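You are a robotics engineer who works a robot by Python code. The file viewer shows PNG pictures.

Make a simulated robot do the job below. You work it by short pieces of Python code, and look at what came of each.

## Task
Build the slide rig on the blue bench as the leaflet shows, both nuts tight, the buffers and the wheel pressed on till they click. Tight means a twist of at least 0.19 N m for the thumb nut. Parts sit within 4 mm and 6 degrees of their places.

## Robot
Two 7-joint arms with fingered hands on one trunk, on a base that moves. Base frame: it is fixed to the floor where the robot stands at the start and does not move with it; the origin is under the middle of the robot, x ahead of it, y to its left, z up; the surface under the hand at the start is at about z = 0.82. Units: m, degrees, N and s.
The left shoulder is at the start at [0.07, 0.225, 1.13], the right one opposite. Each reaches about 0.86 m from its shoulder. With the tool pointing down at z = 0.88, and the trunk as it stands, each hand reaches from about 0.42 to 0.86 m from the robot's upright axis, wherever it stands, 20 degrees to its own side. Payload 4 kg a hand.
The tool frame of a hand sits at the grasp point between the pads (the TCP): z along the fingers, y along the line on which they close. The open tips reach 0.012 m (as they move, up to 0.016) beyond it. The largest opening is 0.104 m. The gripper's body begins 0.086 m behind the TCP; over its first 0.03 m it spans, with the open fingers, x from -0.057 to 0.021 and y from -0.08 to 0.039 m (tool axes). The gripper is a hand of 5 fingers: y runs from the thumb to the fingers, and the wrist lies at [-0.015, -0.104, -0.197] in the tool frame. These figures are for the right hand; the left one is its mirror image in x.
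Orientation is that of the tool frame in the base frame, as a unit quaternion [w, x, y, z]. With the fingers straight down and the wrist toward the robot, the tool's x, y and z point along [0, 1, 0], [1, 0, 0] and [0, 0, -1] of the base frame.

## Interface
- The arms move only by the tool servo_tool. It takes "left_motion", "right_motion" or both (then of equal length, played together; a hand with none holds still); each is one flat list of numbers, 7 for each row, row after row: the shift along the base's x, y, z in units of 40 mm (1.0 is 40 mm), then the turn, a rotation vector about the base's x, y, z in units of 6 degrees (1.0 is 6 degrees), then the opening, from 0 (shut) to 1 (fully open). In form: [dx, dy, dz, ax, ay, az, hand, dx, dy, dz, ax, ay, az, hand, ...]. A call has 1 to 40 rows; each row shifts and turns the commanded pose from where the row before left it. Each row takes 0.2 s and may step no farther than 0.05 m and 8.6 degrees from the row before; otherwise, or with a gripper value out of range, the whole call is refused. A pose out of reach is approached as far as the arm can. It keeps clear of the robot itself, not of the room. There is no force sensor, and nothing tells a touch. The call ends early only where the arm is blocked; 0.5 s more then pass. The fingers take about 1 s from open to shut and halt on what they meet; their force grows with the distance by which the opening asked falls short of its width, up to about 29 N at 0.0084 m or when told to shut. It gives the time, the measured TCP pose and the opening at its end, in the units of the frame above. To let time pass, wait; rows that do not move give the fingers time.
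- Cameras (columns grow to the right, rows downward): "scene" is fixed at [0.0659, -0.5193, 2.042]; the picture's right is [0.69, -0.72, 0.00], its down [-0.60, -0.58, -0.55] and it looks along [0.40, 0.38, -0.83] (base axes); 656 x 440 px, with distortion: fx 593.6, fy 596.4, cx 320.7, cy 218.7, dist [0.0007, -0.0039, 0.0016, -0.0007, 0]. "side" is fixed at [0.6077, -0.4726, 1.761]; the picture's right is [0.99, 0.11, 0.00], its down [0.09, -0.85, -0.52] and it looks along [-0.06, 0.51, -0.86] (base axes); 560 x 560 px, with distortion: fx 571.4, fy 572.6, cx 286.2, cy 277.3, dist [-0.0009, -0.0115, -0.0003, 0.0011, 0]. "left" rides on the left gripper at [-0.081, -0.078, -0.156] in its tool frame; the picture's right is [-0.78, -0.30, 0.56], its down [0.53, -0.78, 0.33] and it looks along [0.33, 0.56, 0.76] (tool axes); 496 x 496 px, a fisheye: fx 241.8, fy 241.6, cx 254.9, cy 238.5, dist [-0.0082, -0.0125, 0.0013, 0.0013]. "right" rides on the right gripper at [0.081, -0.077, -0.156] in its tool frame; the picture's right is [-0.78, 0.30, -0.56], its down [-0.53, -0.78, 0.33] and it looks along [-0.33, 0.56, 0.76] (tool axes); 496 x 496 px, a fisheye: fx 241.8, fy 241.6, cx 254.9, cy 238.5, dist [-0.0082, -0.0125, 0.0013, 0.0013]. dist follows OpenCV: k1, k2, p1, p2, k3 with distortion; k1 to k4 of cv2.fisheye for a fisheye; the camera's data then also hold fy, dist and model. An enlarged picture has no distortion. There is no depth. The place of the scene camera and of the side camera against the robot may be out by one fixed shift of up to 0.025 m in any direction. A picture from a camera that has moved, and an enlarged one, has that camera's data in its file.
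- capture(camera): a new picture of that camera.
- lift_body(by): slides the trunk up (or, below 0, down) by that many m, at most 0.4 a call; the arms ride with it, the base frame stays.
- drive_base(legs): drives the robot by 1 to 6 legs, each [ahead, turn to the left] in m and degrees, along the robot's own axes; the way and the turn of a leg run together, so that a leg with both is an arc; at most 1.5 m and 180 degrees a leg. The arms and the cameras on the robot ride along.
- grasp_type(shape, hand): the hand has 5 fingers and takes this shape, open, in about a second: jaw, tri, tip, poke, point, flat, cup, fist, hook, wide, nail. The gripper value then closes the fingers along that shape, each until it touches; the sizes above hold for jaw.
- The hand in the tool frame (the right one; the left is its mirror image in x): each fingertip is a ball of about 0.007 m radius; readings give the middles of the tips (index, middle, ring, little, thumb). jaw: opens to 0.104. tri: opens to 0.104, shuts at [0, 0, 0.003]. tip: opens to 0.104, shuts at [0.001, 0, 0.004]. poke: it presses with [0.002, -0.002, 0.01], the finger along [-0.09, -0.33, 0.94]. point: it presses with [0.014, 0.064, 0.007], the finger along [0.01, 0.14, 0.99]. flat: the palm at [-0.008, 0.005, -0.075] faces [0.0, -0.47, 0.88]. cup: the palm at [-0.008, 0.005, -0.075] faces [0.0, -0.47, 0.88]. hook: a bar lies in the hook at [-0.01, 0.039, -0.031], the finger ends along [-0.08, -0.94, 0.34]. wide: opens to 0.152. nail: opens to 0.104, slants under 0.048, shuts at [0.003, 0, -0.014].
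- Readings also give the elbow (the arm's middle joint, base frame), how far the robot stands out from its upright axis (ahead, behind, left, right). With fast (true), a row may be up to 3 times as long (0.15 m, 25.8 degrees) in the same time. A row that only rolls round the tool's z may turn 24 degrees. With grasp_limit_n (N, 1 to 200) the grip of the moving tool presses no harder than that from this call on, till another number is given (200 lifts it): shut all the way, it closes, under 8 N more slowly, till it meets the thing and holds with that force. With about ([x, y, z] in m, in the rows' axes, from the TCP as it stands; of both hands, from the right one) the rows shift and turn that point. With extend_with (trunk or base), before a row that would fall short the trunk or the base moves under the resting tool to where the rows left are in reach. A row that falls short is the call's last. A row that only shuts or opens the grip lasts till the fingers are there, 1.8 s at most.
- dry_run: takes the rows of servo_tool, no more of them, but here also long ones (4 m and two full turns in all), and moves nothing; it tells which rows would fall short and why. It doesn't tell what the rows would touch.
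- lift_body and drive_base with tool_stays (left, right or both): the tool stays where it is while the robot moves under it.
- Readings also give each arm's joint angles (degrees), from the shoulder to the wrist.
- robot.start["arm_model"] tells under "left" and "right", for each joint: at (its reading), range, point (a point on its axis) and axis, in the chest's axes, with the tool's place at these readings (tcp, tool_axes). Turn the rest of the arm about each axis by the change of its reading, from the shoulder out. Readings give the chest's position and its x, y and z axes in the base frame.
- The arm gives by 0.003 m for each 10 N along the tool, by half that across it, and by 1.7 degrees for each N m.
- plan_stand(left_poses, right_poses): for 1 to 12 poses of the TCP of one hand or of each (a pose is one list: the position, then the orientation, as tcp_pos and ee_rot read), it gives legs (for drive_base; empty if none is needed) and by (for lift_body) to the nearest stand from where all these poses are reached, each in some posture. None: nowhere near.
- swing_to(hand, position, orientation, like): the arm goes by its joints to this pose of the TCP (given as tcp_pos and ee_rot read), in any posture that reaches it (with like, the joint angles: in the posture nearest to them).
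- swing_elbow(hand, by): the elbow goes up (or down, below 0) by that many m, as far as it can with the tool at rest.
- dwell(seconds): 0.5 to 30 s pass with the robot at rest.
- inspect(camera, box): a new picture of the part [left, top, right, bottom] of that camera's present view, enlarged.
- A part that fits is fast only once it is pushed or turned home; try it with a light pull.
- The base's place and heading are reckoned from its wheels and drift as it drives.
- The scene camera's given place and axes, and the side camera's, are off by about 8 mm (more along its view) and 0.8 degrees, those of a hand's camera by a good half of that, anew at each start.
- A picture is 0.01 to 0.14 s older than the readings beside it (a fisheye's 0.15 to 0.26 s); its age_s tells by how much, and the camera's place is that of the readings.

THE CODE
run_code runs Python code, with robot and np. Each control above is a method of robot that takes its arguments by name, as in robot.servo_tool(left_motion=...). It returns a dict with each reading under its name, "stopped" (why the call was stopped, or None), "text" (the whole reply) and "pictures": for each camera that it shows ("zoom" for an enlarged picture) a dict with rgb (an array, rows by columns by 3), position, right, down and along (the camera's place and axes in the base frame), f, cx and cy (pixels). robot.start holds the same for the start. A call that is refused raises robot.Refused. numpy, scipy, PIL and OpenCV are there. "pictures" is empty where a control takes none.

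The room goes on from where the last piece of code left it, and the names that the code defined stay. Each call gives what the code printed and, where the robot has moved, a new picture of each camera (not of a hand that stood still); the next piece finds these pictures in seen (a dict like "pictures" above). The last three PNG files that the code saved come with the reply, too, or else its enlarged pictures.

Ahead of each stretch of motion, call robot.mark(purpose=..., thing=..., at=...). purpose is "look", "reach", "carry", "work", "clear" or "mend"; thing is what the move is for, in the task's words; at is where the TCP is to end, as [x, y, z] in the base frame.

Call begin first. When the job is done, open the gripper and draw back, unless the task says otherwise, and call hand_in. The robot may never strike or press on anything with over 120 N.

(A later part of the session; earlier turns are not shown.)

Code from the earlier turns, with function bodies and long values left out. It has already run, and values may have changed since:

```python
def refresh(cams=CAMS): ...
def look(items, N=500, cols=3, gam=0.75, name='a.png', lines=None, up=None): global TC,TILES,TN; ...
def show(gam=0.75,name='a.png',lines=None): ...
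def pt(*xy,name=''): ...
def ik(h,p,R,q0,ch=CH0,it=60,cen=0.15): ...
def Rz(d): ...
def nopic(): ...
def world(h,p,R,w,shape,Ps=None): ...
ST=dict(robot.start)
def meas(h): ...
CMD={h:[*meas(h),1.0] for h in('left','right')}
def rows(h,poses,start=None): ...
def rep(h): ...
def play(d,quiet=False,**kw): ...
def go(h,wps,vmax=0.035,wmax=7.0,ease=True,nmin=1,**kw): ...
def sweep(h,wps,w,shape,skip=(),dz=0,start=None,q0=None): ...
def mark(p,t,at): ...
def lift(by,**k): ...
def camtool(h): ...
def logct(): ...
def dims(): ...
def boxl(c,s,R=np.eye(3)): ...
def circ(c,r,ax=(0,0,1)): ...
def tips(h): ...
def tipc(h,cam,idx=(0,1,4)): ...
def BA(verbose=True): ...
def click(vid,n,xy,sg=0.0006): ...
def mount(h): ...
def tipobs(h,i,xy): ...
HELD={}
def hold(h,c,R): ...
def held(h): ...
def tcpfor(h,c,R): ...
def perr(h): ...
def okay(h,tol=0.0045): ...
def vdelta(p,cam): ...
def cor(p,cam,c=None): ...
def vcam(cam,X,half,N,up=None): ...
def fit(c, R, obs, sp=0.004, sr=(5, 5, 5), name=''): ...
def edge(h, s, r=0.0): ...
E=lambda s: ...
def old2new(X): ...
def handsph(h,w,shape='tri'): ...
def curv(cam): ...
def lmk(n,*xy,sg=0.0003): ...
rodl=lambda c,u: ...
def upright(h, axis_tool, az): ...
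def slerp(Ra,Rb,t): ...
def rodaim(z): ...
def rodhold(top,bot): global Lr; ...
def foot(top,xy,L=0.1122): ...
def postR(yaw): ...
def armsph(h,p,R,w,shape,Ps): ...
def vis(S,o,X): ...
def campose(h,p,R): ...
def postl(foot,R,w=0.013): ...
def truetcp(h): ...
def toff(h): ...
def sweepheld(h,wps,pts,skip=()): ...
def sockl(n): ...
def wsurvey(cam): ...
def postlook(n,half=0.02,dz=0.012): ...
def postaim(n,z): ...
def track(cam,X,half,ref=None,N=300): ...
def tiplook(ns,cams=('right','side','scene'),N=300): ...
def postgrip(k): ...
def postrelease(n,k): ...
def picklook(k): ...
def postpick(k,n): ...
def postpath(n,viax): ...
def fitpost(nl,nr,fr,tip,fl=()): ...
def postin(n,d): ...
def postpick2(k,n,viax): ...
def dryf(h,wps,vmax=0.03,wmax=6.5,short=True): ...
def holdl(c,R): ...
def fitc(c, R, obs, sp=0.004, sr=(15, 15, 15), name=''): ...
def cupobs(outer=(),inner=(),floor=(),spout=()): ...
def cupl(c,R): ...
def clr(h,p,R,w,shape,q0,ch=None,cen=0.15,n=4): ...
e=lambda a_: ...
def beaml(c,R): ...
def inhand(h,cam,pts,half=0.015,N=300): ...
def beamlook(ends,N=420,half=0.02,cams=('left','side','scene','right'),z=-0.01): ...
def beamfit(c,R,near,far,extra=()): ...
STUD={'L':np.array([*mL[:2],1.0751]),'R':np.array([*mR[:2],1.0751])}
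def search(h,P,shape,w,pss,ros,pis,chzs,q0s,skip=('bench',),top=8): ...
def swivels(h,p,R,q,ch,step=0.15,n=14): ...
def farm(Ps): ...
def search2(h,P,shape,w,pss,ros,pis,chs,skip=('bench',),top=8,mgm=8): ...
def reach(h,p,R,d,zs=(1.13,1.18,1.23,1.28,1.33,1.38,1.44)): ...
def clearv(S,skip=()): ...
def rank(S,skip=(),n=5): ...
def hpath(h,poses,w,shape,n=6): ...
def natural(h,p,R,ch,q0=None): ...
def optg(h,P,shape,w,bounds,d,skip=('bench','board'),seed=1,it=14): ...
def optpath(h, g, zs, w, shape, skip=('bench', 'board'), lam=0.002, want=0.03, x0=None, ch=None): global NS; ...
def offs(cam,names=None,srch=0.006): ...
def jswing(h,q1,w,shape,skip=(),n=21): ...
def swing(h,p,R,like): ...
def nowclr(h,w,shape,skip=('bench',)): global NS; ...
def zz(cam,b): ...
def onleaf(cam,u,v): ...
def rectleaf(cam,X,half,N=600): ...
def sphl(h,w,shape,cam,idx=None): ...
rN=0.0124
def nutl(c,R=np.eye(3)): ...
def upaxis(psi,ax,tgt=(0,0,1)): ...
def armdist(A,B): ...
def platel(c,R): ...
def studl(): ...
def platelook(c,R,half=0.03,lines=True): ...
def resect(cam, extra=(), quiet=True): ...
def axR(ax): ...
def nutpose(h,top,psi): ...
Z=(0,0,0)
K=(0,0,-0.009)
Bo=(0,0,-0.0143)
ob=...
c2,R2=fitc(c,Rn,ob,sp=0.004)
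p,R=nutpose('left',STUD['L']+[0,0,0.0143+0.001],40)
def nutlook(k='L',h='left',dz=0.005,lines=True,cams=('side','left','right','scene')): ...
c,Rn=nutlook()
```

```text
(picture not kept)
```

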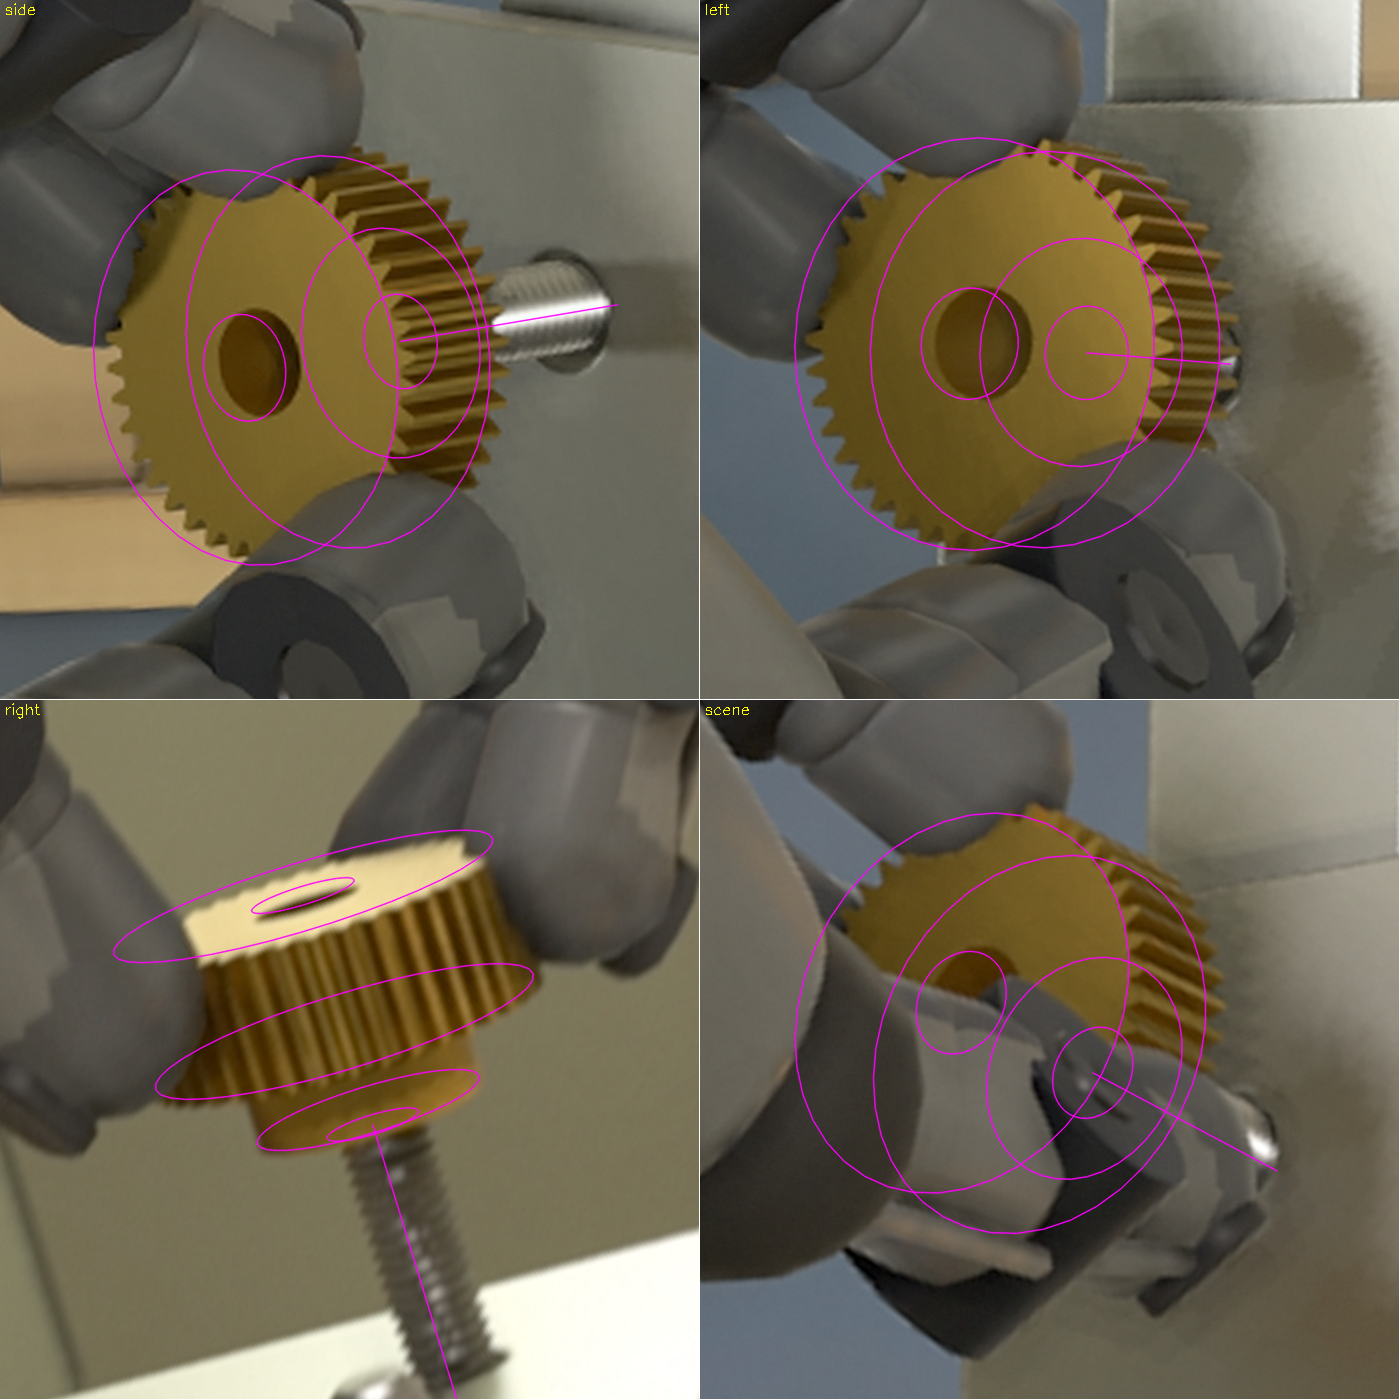

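```python
p,R=CMD['left'][:2]
go('left',[(p+[0.0002,0.0005,-0.0015],None,None),(p+[0.0002,0.0005,-0.0042],None,None)],vmax=0.0015)
c,Rn=nutlook()
```

```text
t=407.1 left tcp [0.4819 0.108  1.0872] err mm [-0.7  1.7  0.4] rot [-0.1 -0.2  0. ] w 0.0163 q [  71   30 -106  132   38 -109  146] chest z 1.4364
left resect n 10 d [-0.8   0.62 -1.19 -0.03 -0.02 -0.01] rms 0.03
right resect n 17 d [-0.52  0.68 -1.53 -0.04  0.02 -0.01] rms 0.03
at 407 s; pictures: scene, left, side, n.png, a.png
```

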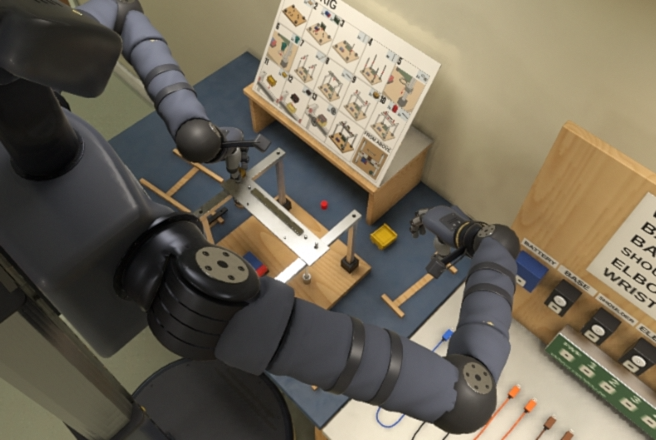

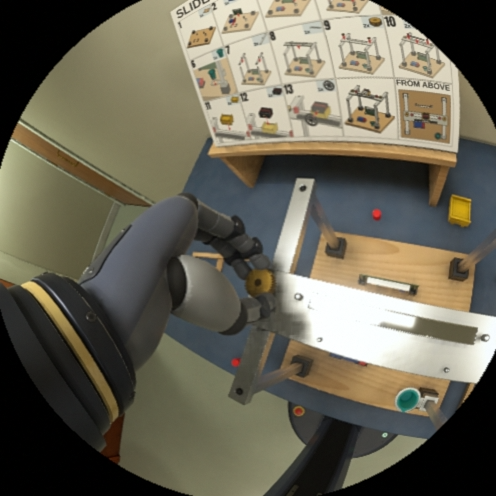

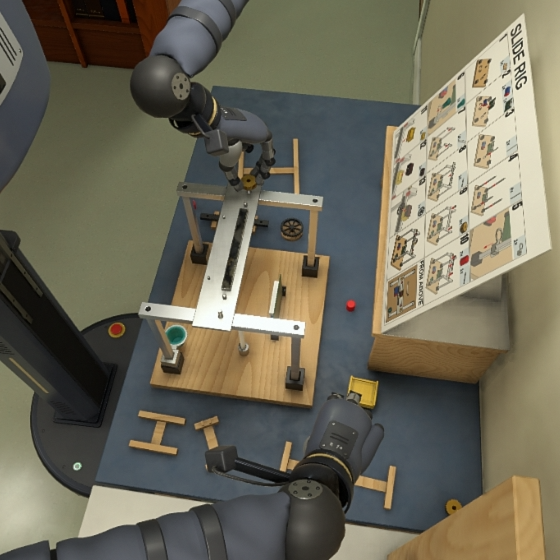

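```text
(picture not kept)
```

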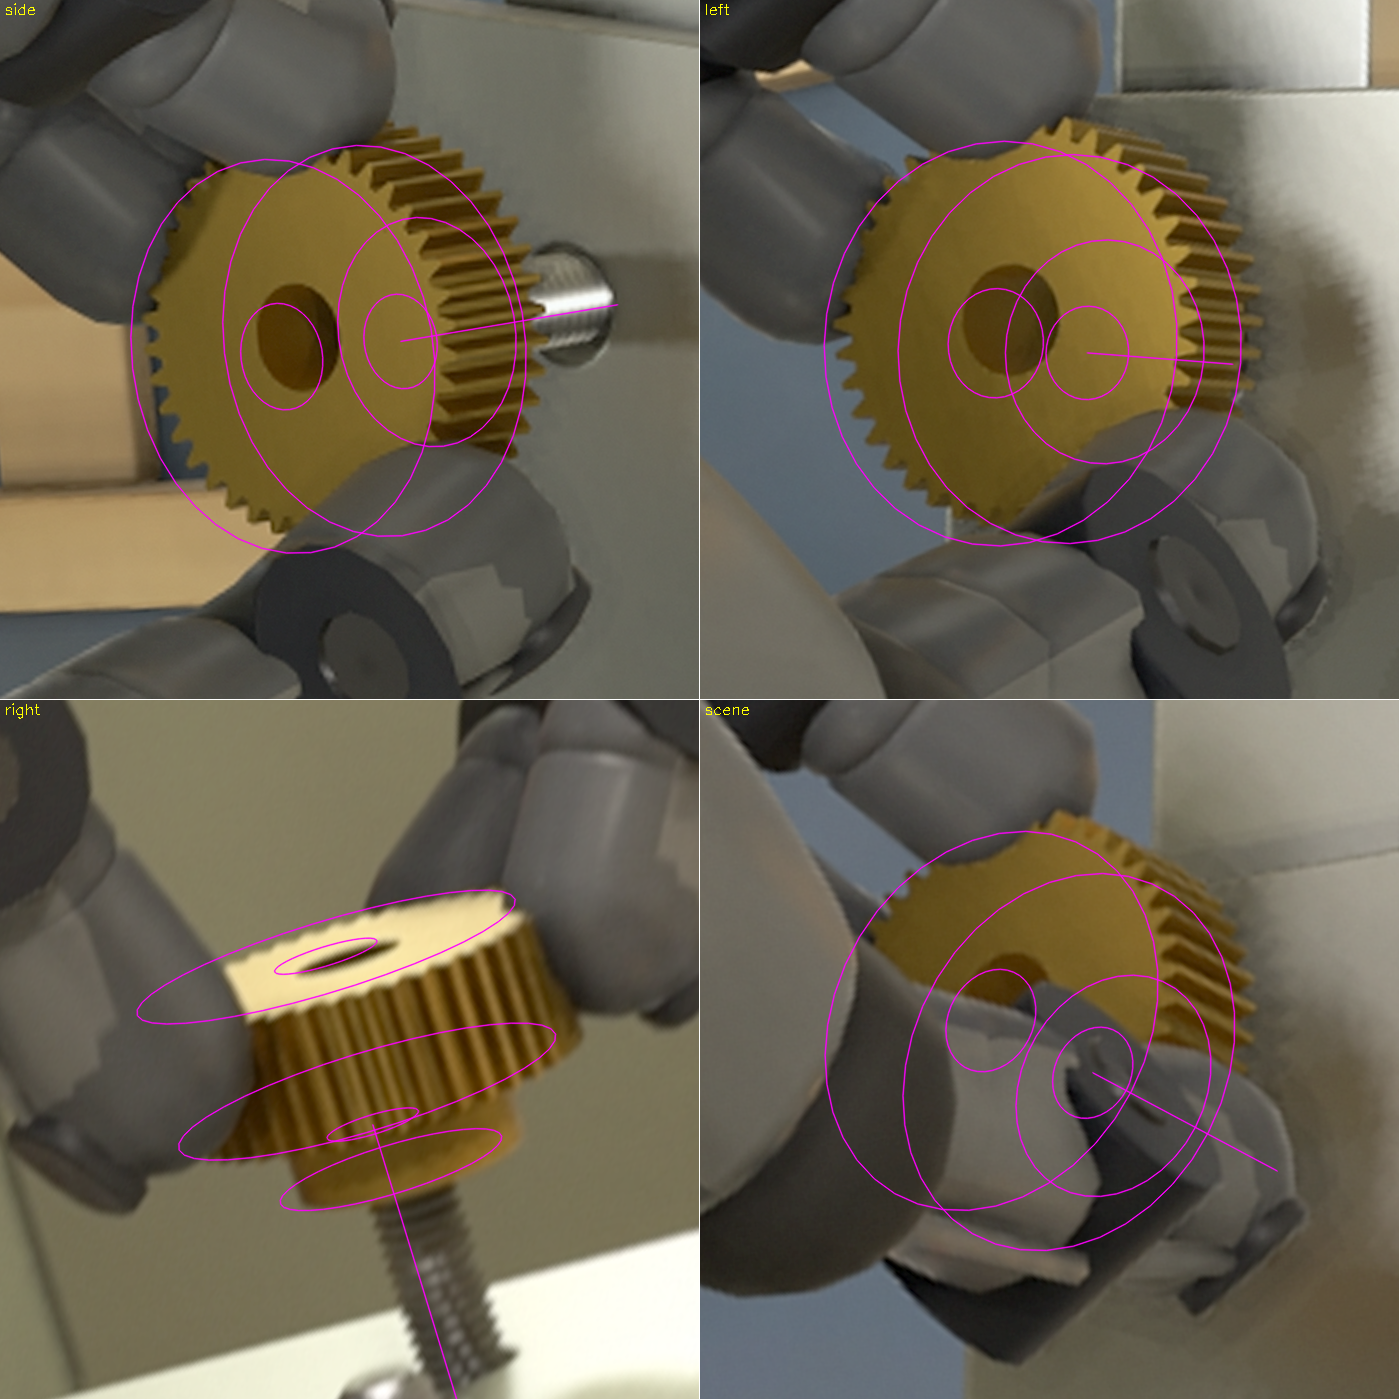

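```python
p,R=CMD['left'][:2]
go('left',[(p+[-0.0008,0.0005,-0.005],None,None)],vmax=0.0015)
c,Rn=nutlook(dz=0.0)
```

```text
t=408.5 left tcp [0.4817 0.1086 1.0816] err mm [-0.1  1.8 -0.2] rot [-0.2 -0.2  0. ] w 0.0163 q [  70   30 -106  132   37 -108  146] chest z 1.4364
left resect n 10 d [-0.69 -0.25 -0.68 -0.06  0.01 -0.  ] rms 0.03
right resect n 17 d [-0.55  0.6  -1.5  -0.04  0.02 -0.02] rms 0.03
at 409 s; pictures: scene, left, side, n.png, a.png
```

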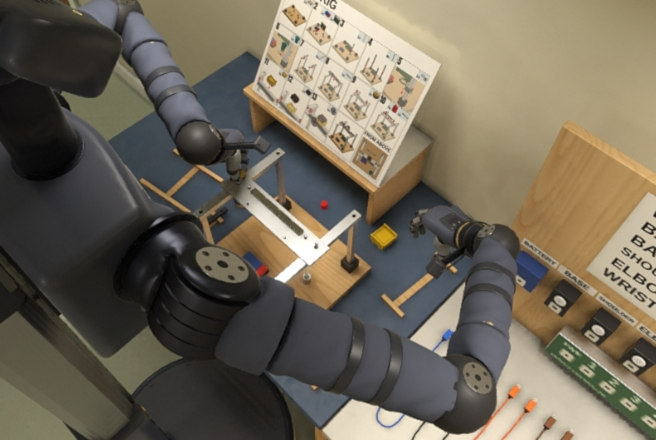

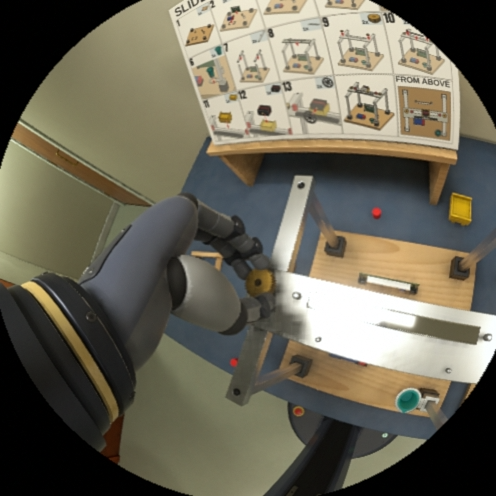

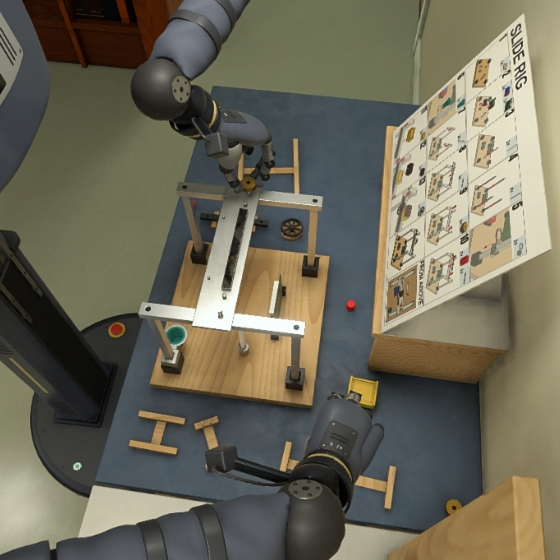

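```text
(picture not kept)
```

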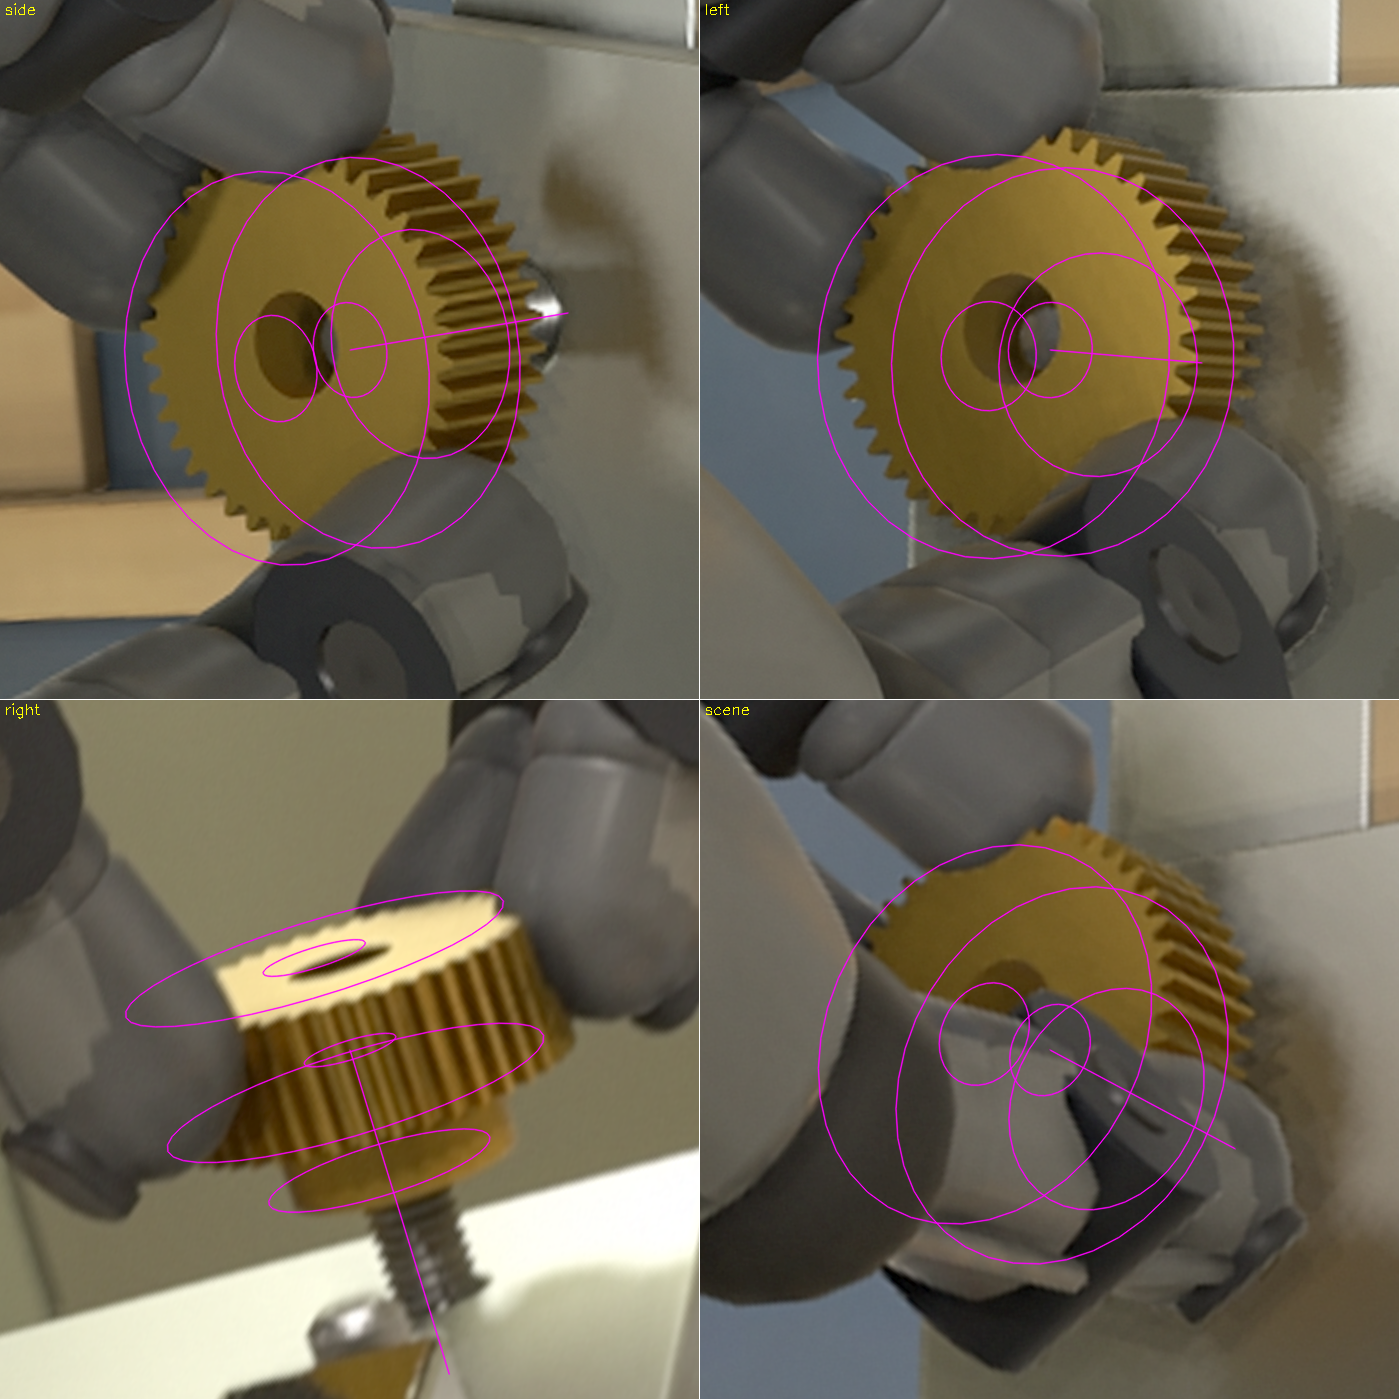

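```python
p,R=CMD['left'][:2]
go('left',[(p+[-0.0007,0.0003,-0.0052],None,None)],vmax=0.0015)
c,Rn=nutlook(dz=-0.005)
```

```text
t=409.8 left tcp [0.4813 0.1076 1.0775] err mm [0.2 0.5 0.9] rot [-0.1 -0.2  0.2] w 0.0163 q [  70   30 -107  131   36 -108  146] chest z 1.4365
left resect n 9 d [-0.09  0.29  0.04 -0.02 -0.01 -0.  ] rms 0.02
right resect n 17 d [-0.33  0.76 -1.29 -0.04 -0.   -0.  ] rms 0.03
at 410 s; pictures: scene, left, side, n.png, a.png
```

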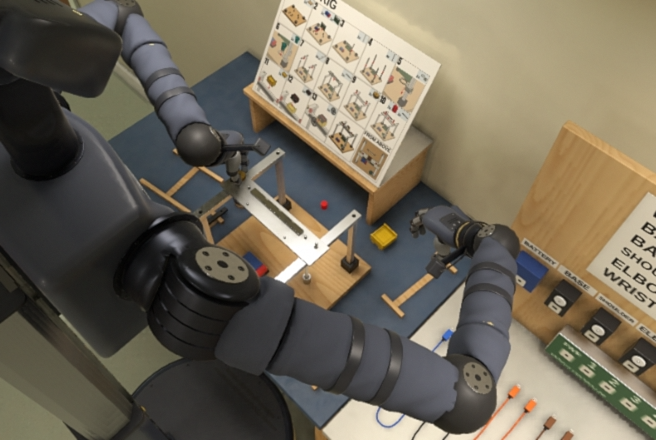

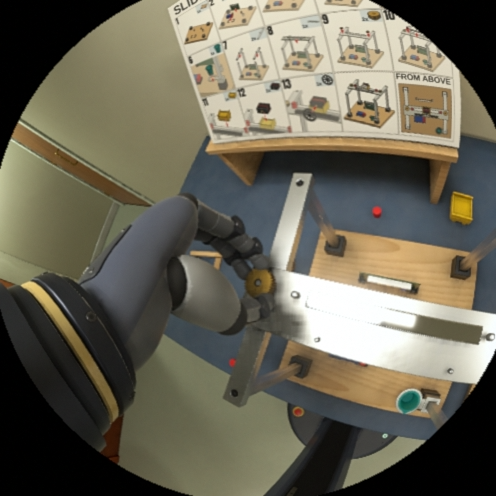

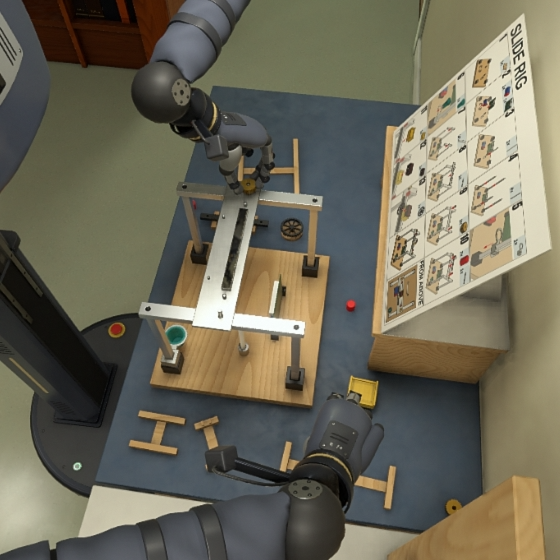

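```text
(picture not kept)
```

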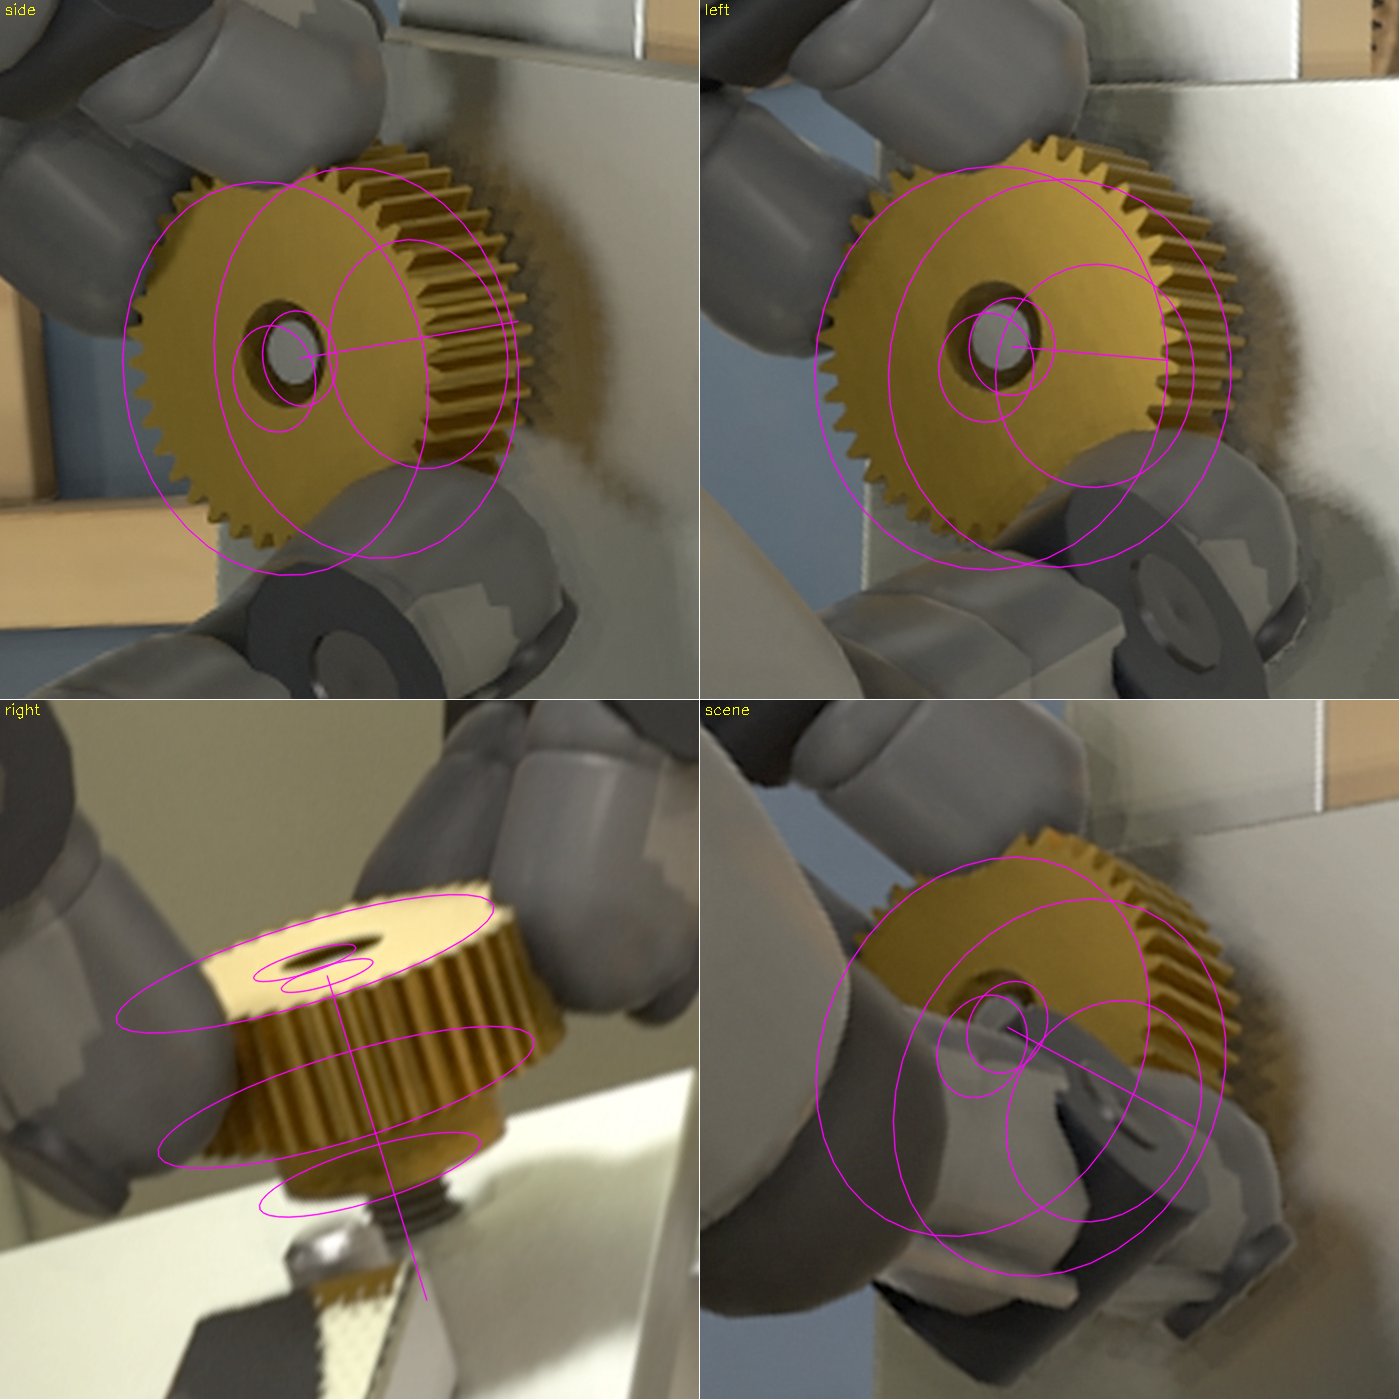

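```python
p,R=CMD['left'][:2]
go('left',[(p+[-0.0003,0.0,-0.004],None,None)],vmax=0.0014)
c,Rn=nutlook(dz=-0.005)
```

```text
t=411.0 left tcp [0.4799 0.1086 1.0757] err mm [-0.9  1.5  3.1] rot [-0.3 -0.4  0.1] w 0.0166 q [  71   29 -108  131   37 -108  146] chest z 1.4344
left resect n 9 d [-0.67  1.45 -0.98 -0.08 -0.05  0.03] rms 0.03
right resect n 17 d [-0.34  0.63 -1.44 -0.03  0.01 -0.02] rms 0.03
at 411 s; pictures: scene, side, n.png, a.png
```

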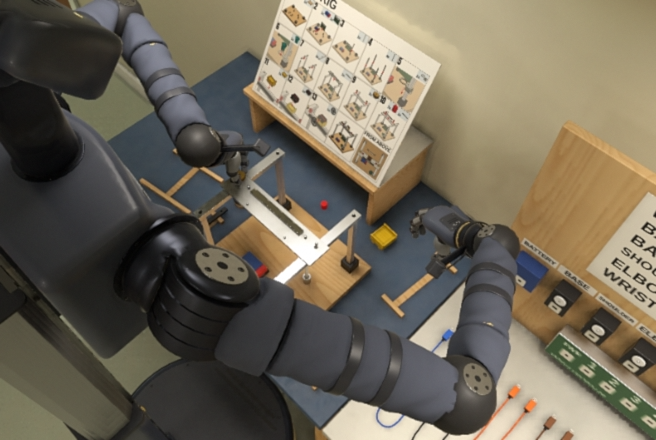

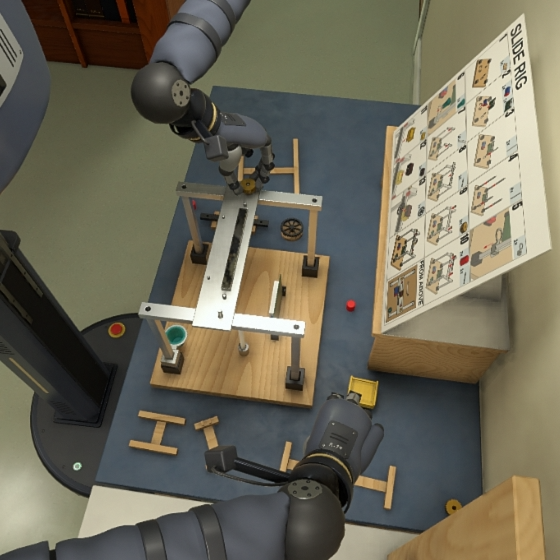

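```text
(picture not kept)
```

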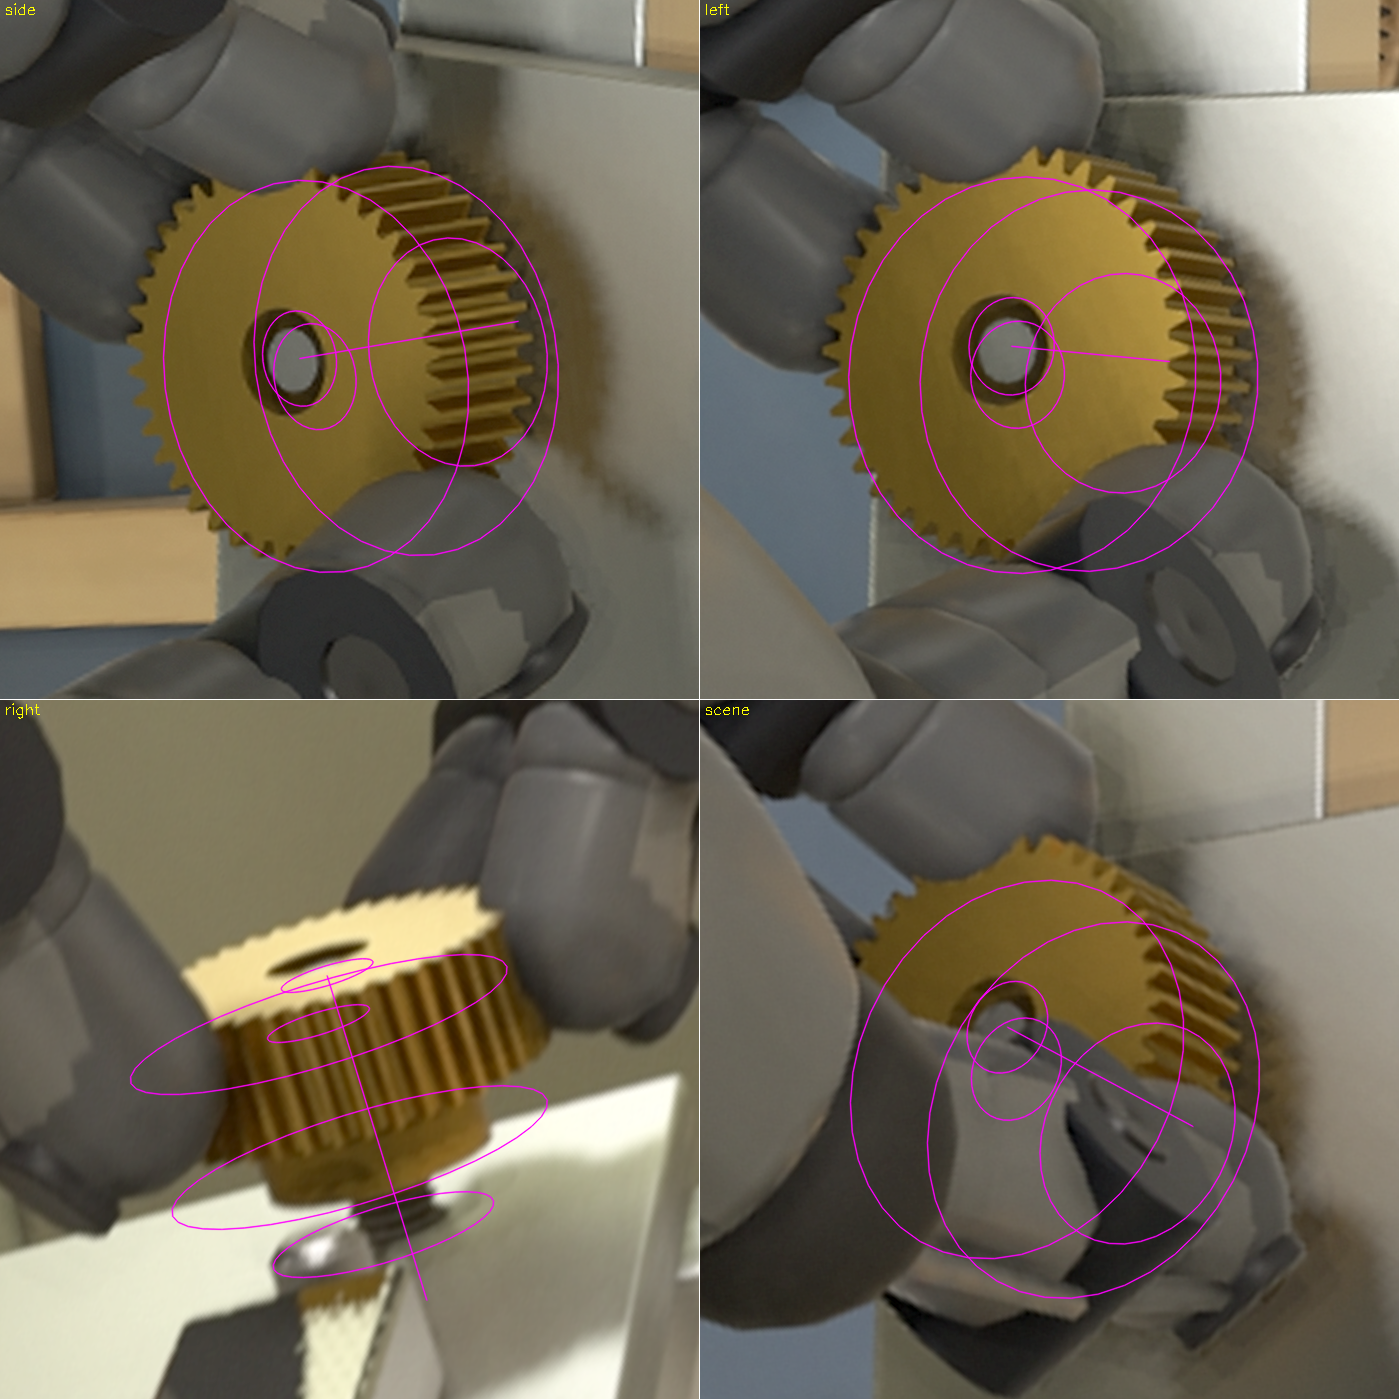

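```python
top=pt((283,361),(1001,350),(318,958),name='nut top');sL=pt((293,360),(1005,350),name='stud tip')
pt_,Rt_=truetcp('left');o=toff('left');inh=Rt_.T@(top-pt_);print('in hand',inh,Rt_.T@[0,0,1],ST['left_fingertips'])
def turnposes(h,axis,dpsi,dz=0,step=8,g=None,inh=None,off=None,start=None):
    p0,Ra,g0=start or CMD[h];n=int(np.ceil(abs(dpsi)/step))+1;w=np.ones(n);w[0]=0.5;w[-1]=0.5;ts=np.cumsum(w)/w.sum();out=[]
    c0=p0+Ra@inh
    for t in ts:
        R=Rz(dpsi*t)@Ra;c=c0+np.r_[(np.array(axis)-c0[:2])*min(1,2*t),dz*t];out.append((c-R@inh,R,g0 if g is None else g))
    return out
ax=(CMD['left'][0]+CMD['left'][1]@inh)[:2];print('cmd axis',ax,ax-STUD['L'][:2])
ps=turnposes('left',ax,-175,-0.0003,inh=inh);r=robot.dry_run(left_motion=rows('left',ps));print(len(ps),r['text'][:400])
q=np.array(ST['left_joint angles']);ch=np.array(ST['chest position'])
for p,R,g in ps[::3]:
    q,err,mg,Ps=ik('left',p,R,q,ch,it=20);print(q.round(0),round(mg),rank(world('left',p,R,0.018,'tri',Ps),('top','studL','beamL'),2))
```

```text
nut top [0.4793 0.1077 1.0763] err [0.2 0.2 0. ]
stud tip [0.4793 0.108  1.075 ] err [0.1 0.1]
left true-cmd [-1.   1.7  4. ] read-cmd [-0.9  1.5  3.1]
in hand [-0.0005 -0.001   0.0005] [-0.0871 -0.0553 -0.9947] [[-0.0097, 0.0131, 0.0035], [0.009, 0.0135, 0.0034], [0.0249, -0.0058, -0.065], [0.0368, -0.0065, -0.071], [-0.0002, -0.019, 0.0029]]
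cmd axis [0.4803 0.106 ] [ 0.0007 -0.0016]
23 every row is in reach
left fingertips at the last pose, as now bent (base frame): [[0.463, 0.104, 1.069], [0.475, 0.091, 1.068], [0.501, 0.087, 1.136], [0.511, 0.078, 1.141], [0.492, 0.121, 1.071]]
[  76.   28. -114.  131.   38. -102.  147.] 13 [(8, 'rail', 12), (72, 'psFL', 1)]
[  71.   39. -110.  135.   24.  -91.  119.] 9 [(14, 'rail', 12), (71, 'psFL', 1)]
[  67.   48. -105.  136.   22.  -73.   91.] 8 [(7, 'rail', 0), (69, 'psFL', 6)]
[  67.   54. -102.  133.   32.  -54.   61.] 11 [(0, 'rail', 0), (63, 'psFL', 10)]
[  70.   55. -102.  127.   55.  -42.   23.] 17 [(-3, 'rail', 0), (57, 'psFL', 10)]
[  72.   52. -100.  119.   83.  -43.  -19.] 25 [(-2, 'rail', 0), (62, 'psFL', 10)]
[ 68.  47. -93. 111.  98. -57. -50.] 33 [(-3, 'rail', 4), (68, 'psFL', 11)]
[ 67.  41. -90. 105. 103. -72. -72.] 39 [(-3, 'rail', 4), (75, 'psNL', 1)]
at 411 s; pictures: scene, side
```

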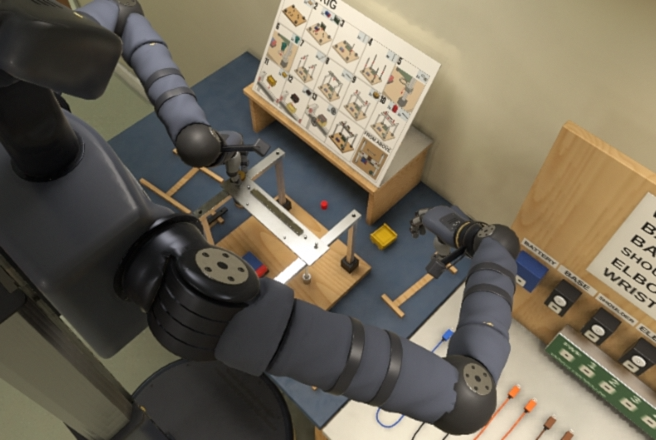

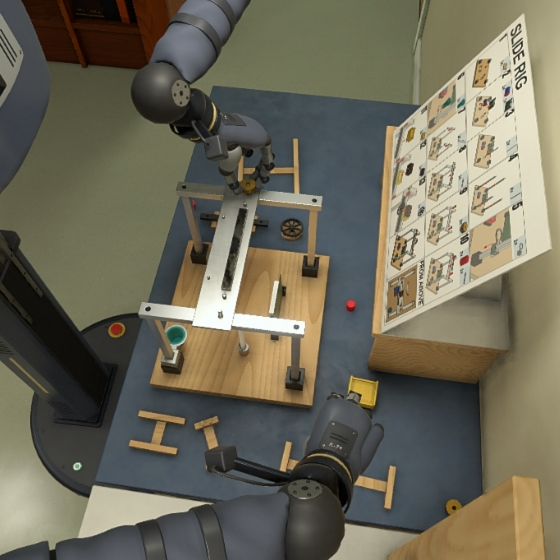

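```python
mark('work','thumb nut',STUD['L'])
ax=STUD['L'][:2]+[0.0008,-0.0012]
play({'left':turnposes('left',ax,-85,0.0015,inh=inh)},grasp_limit_n=9)
def nl2(k='L',h='left',half=0.022,zt=None):
    refresh();resect('left');resect('right');nopic();nopic();toff(h)
    look([(q,STUD[k]+[0,0,-0.005],half) for q in('side','left','right','scene')],N=600,cols=2,lines=[[STUD[k]]])
nl2()
```

```text
t=413.8 left tcp [0.482  0.1069 1.0767] err mm [0.5 0.9 2.6] rot [-0.  -0.2 -0.3] w 0.0165 q [  91   50 -127  131   33  -38   64] chest z 1.4341
left resect n 10 d [ 1.53 -1.27 -0.32 -0.45 -0.13 -0.96] rms 0.14
right resect n 17 d [-0.37  0.74 -1.44 -0.04 -0.   -0.01] rms 0.03
left true-cmd [-0.3  1.8  1.2] read-cmd [0.5 0.9 2.6]
at 414 s; pictures: scene, left, side, n.png, a.png
```

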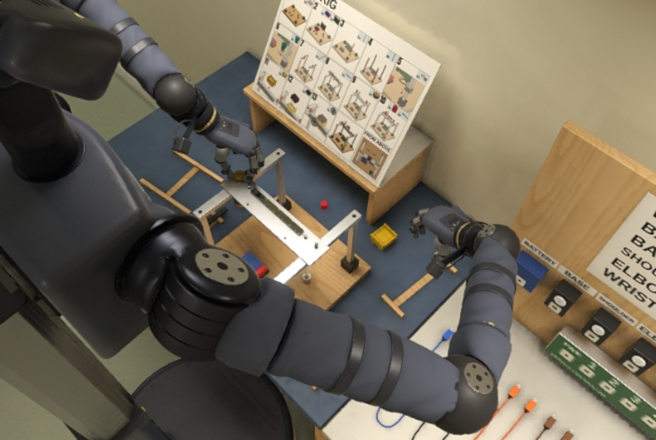

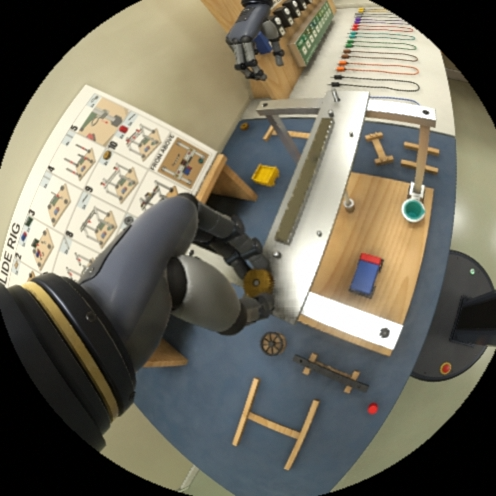

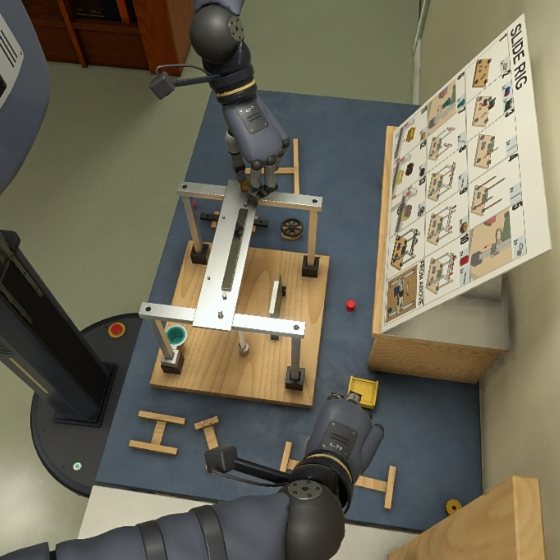

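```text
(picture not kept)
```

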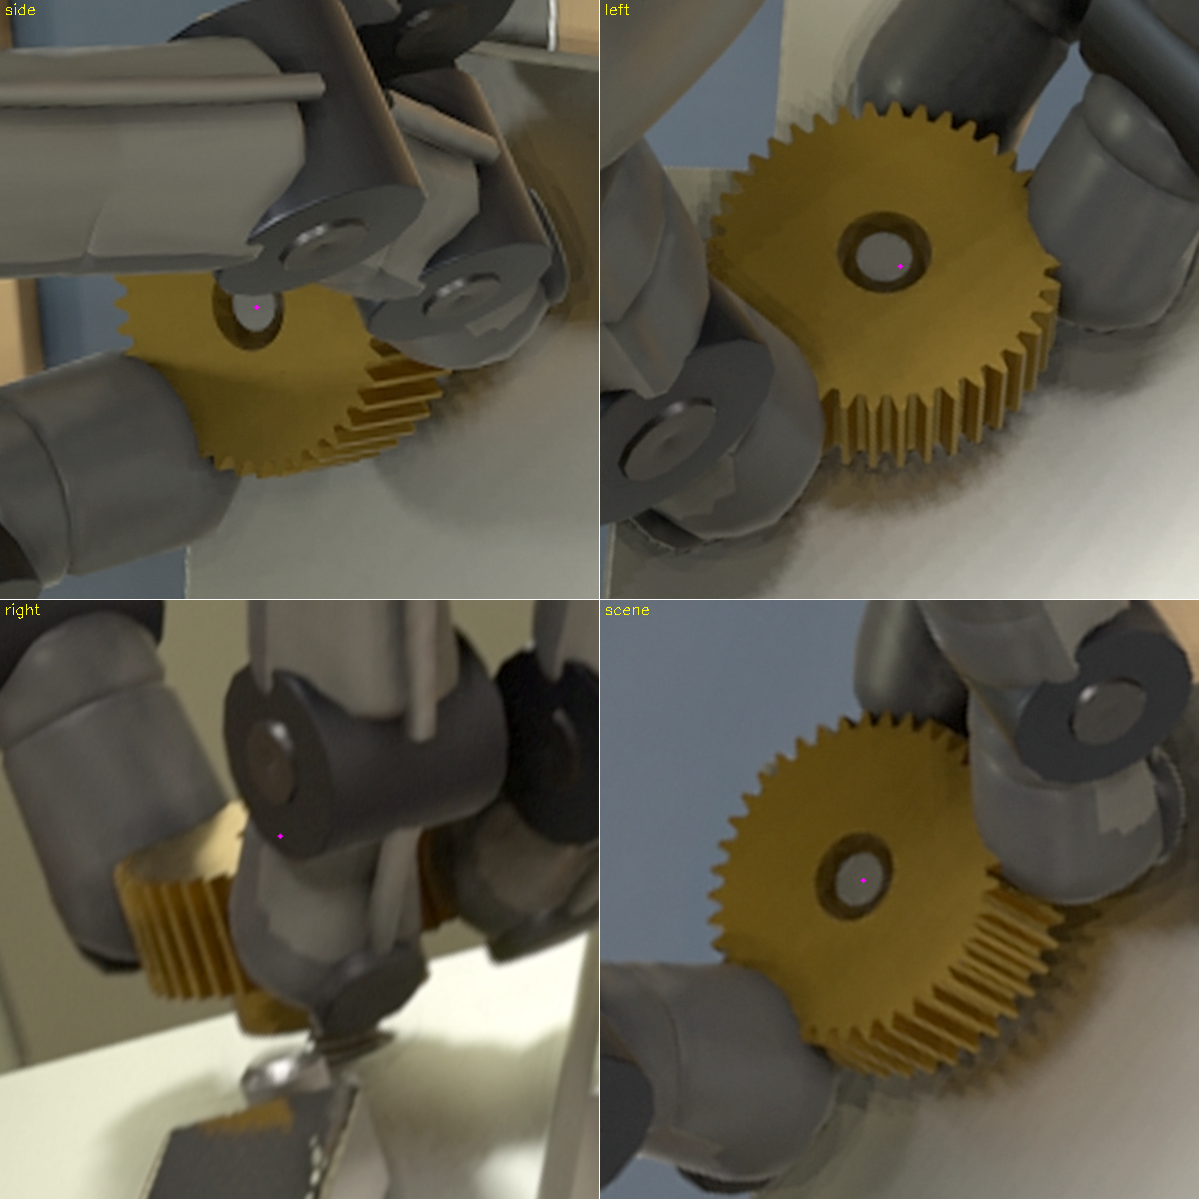

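```python
ps=turnposes('left',ax+[-0.0003,-0.0003],-100,0.0,inh=inh);r=robot.dry_run(left_motion=rows('left',ps));print(r['text'][:60])
play({'left':ps})
nl2()
```

```text
every row is in reach
left fingertips at the last pose, as n
t=416.9 left tcp [0.4771 0.1053 1.0748] err mm [-2.4  0.3  0.7] rot [-0.3  0.3  0.2] w 0.0163 q [  88   33 -116  103  120  -63  -89] chest z 1.4329
left resect n 2 d [ 0.07  0.55 -0.5  -0.29 -0.02 -1.43] rms 0.32
right resect n 17 d [-0.34  0.03 -1.47 -0.07  0.01 -0.02] rms 0.03
left true-cmd [0.4 0.3 0.3] read-cmd [-2.4  0.3  0.7]
at 417 s; pictures: scene, left, side, n.png, a.png
```

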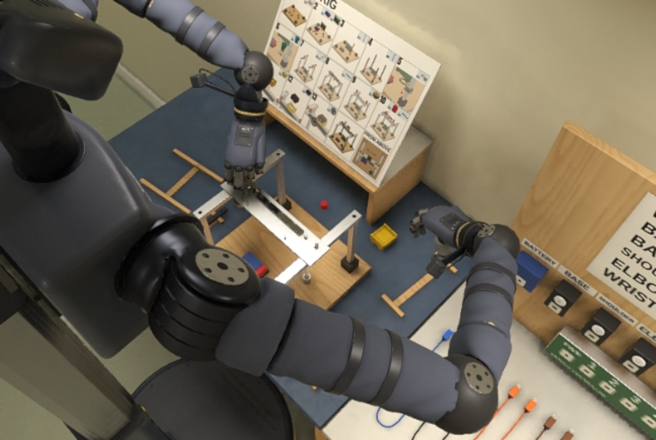

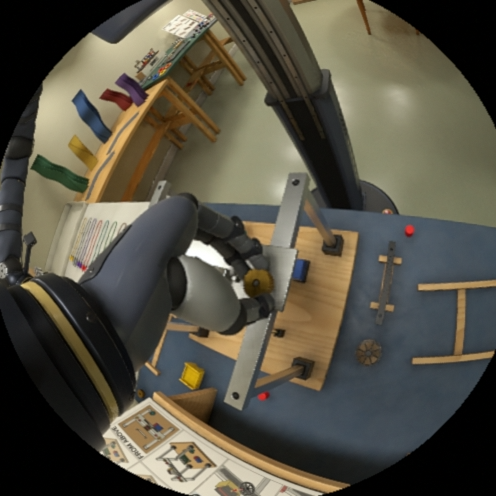

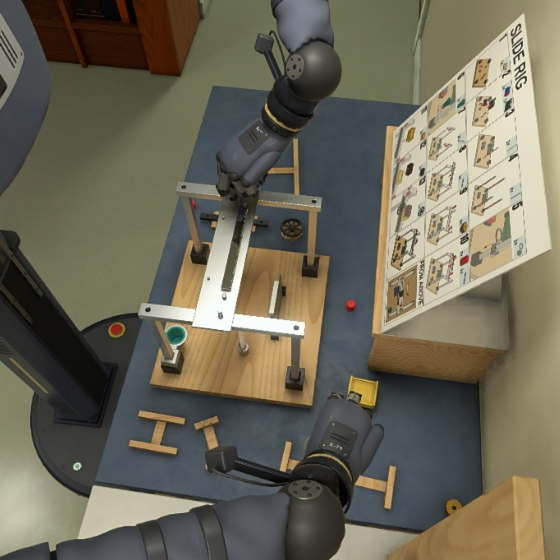

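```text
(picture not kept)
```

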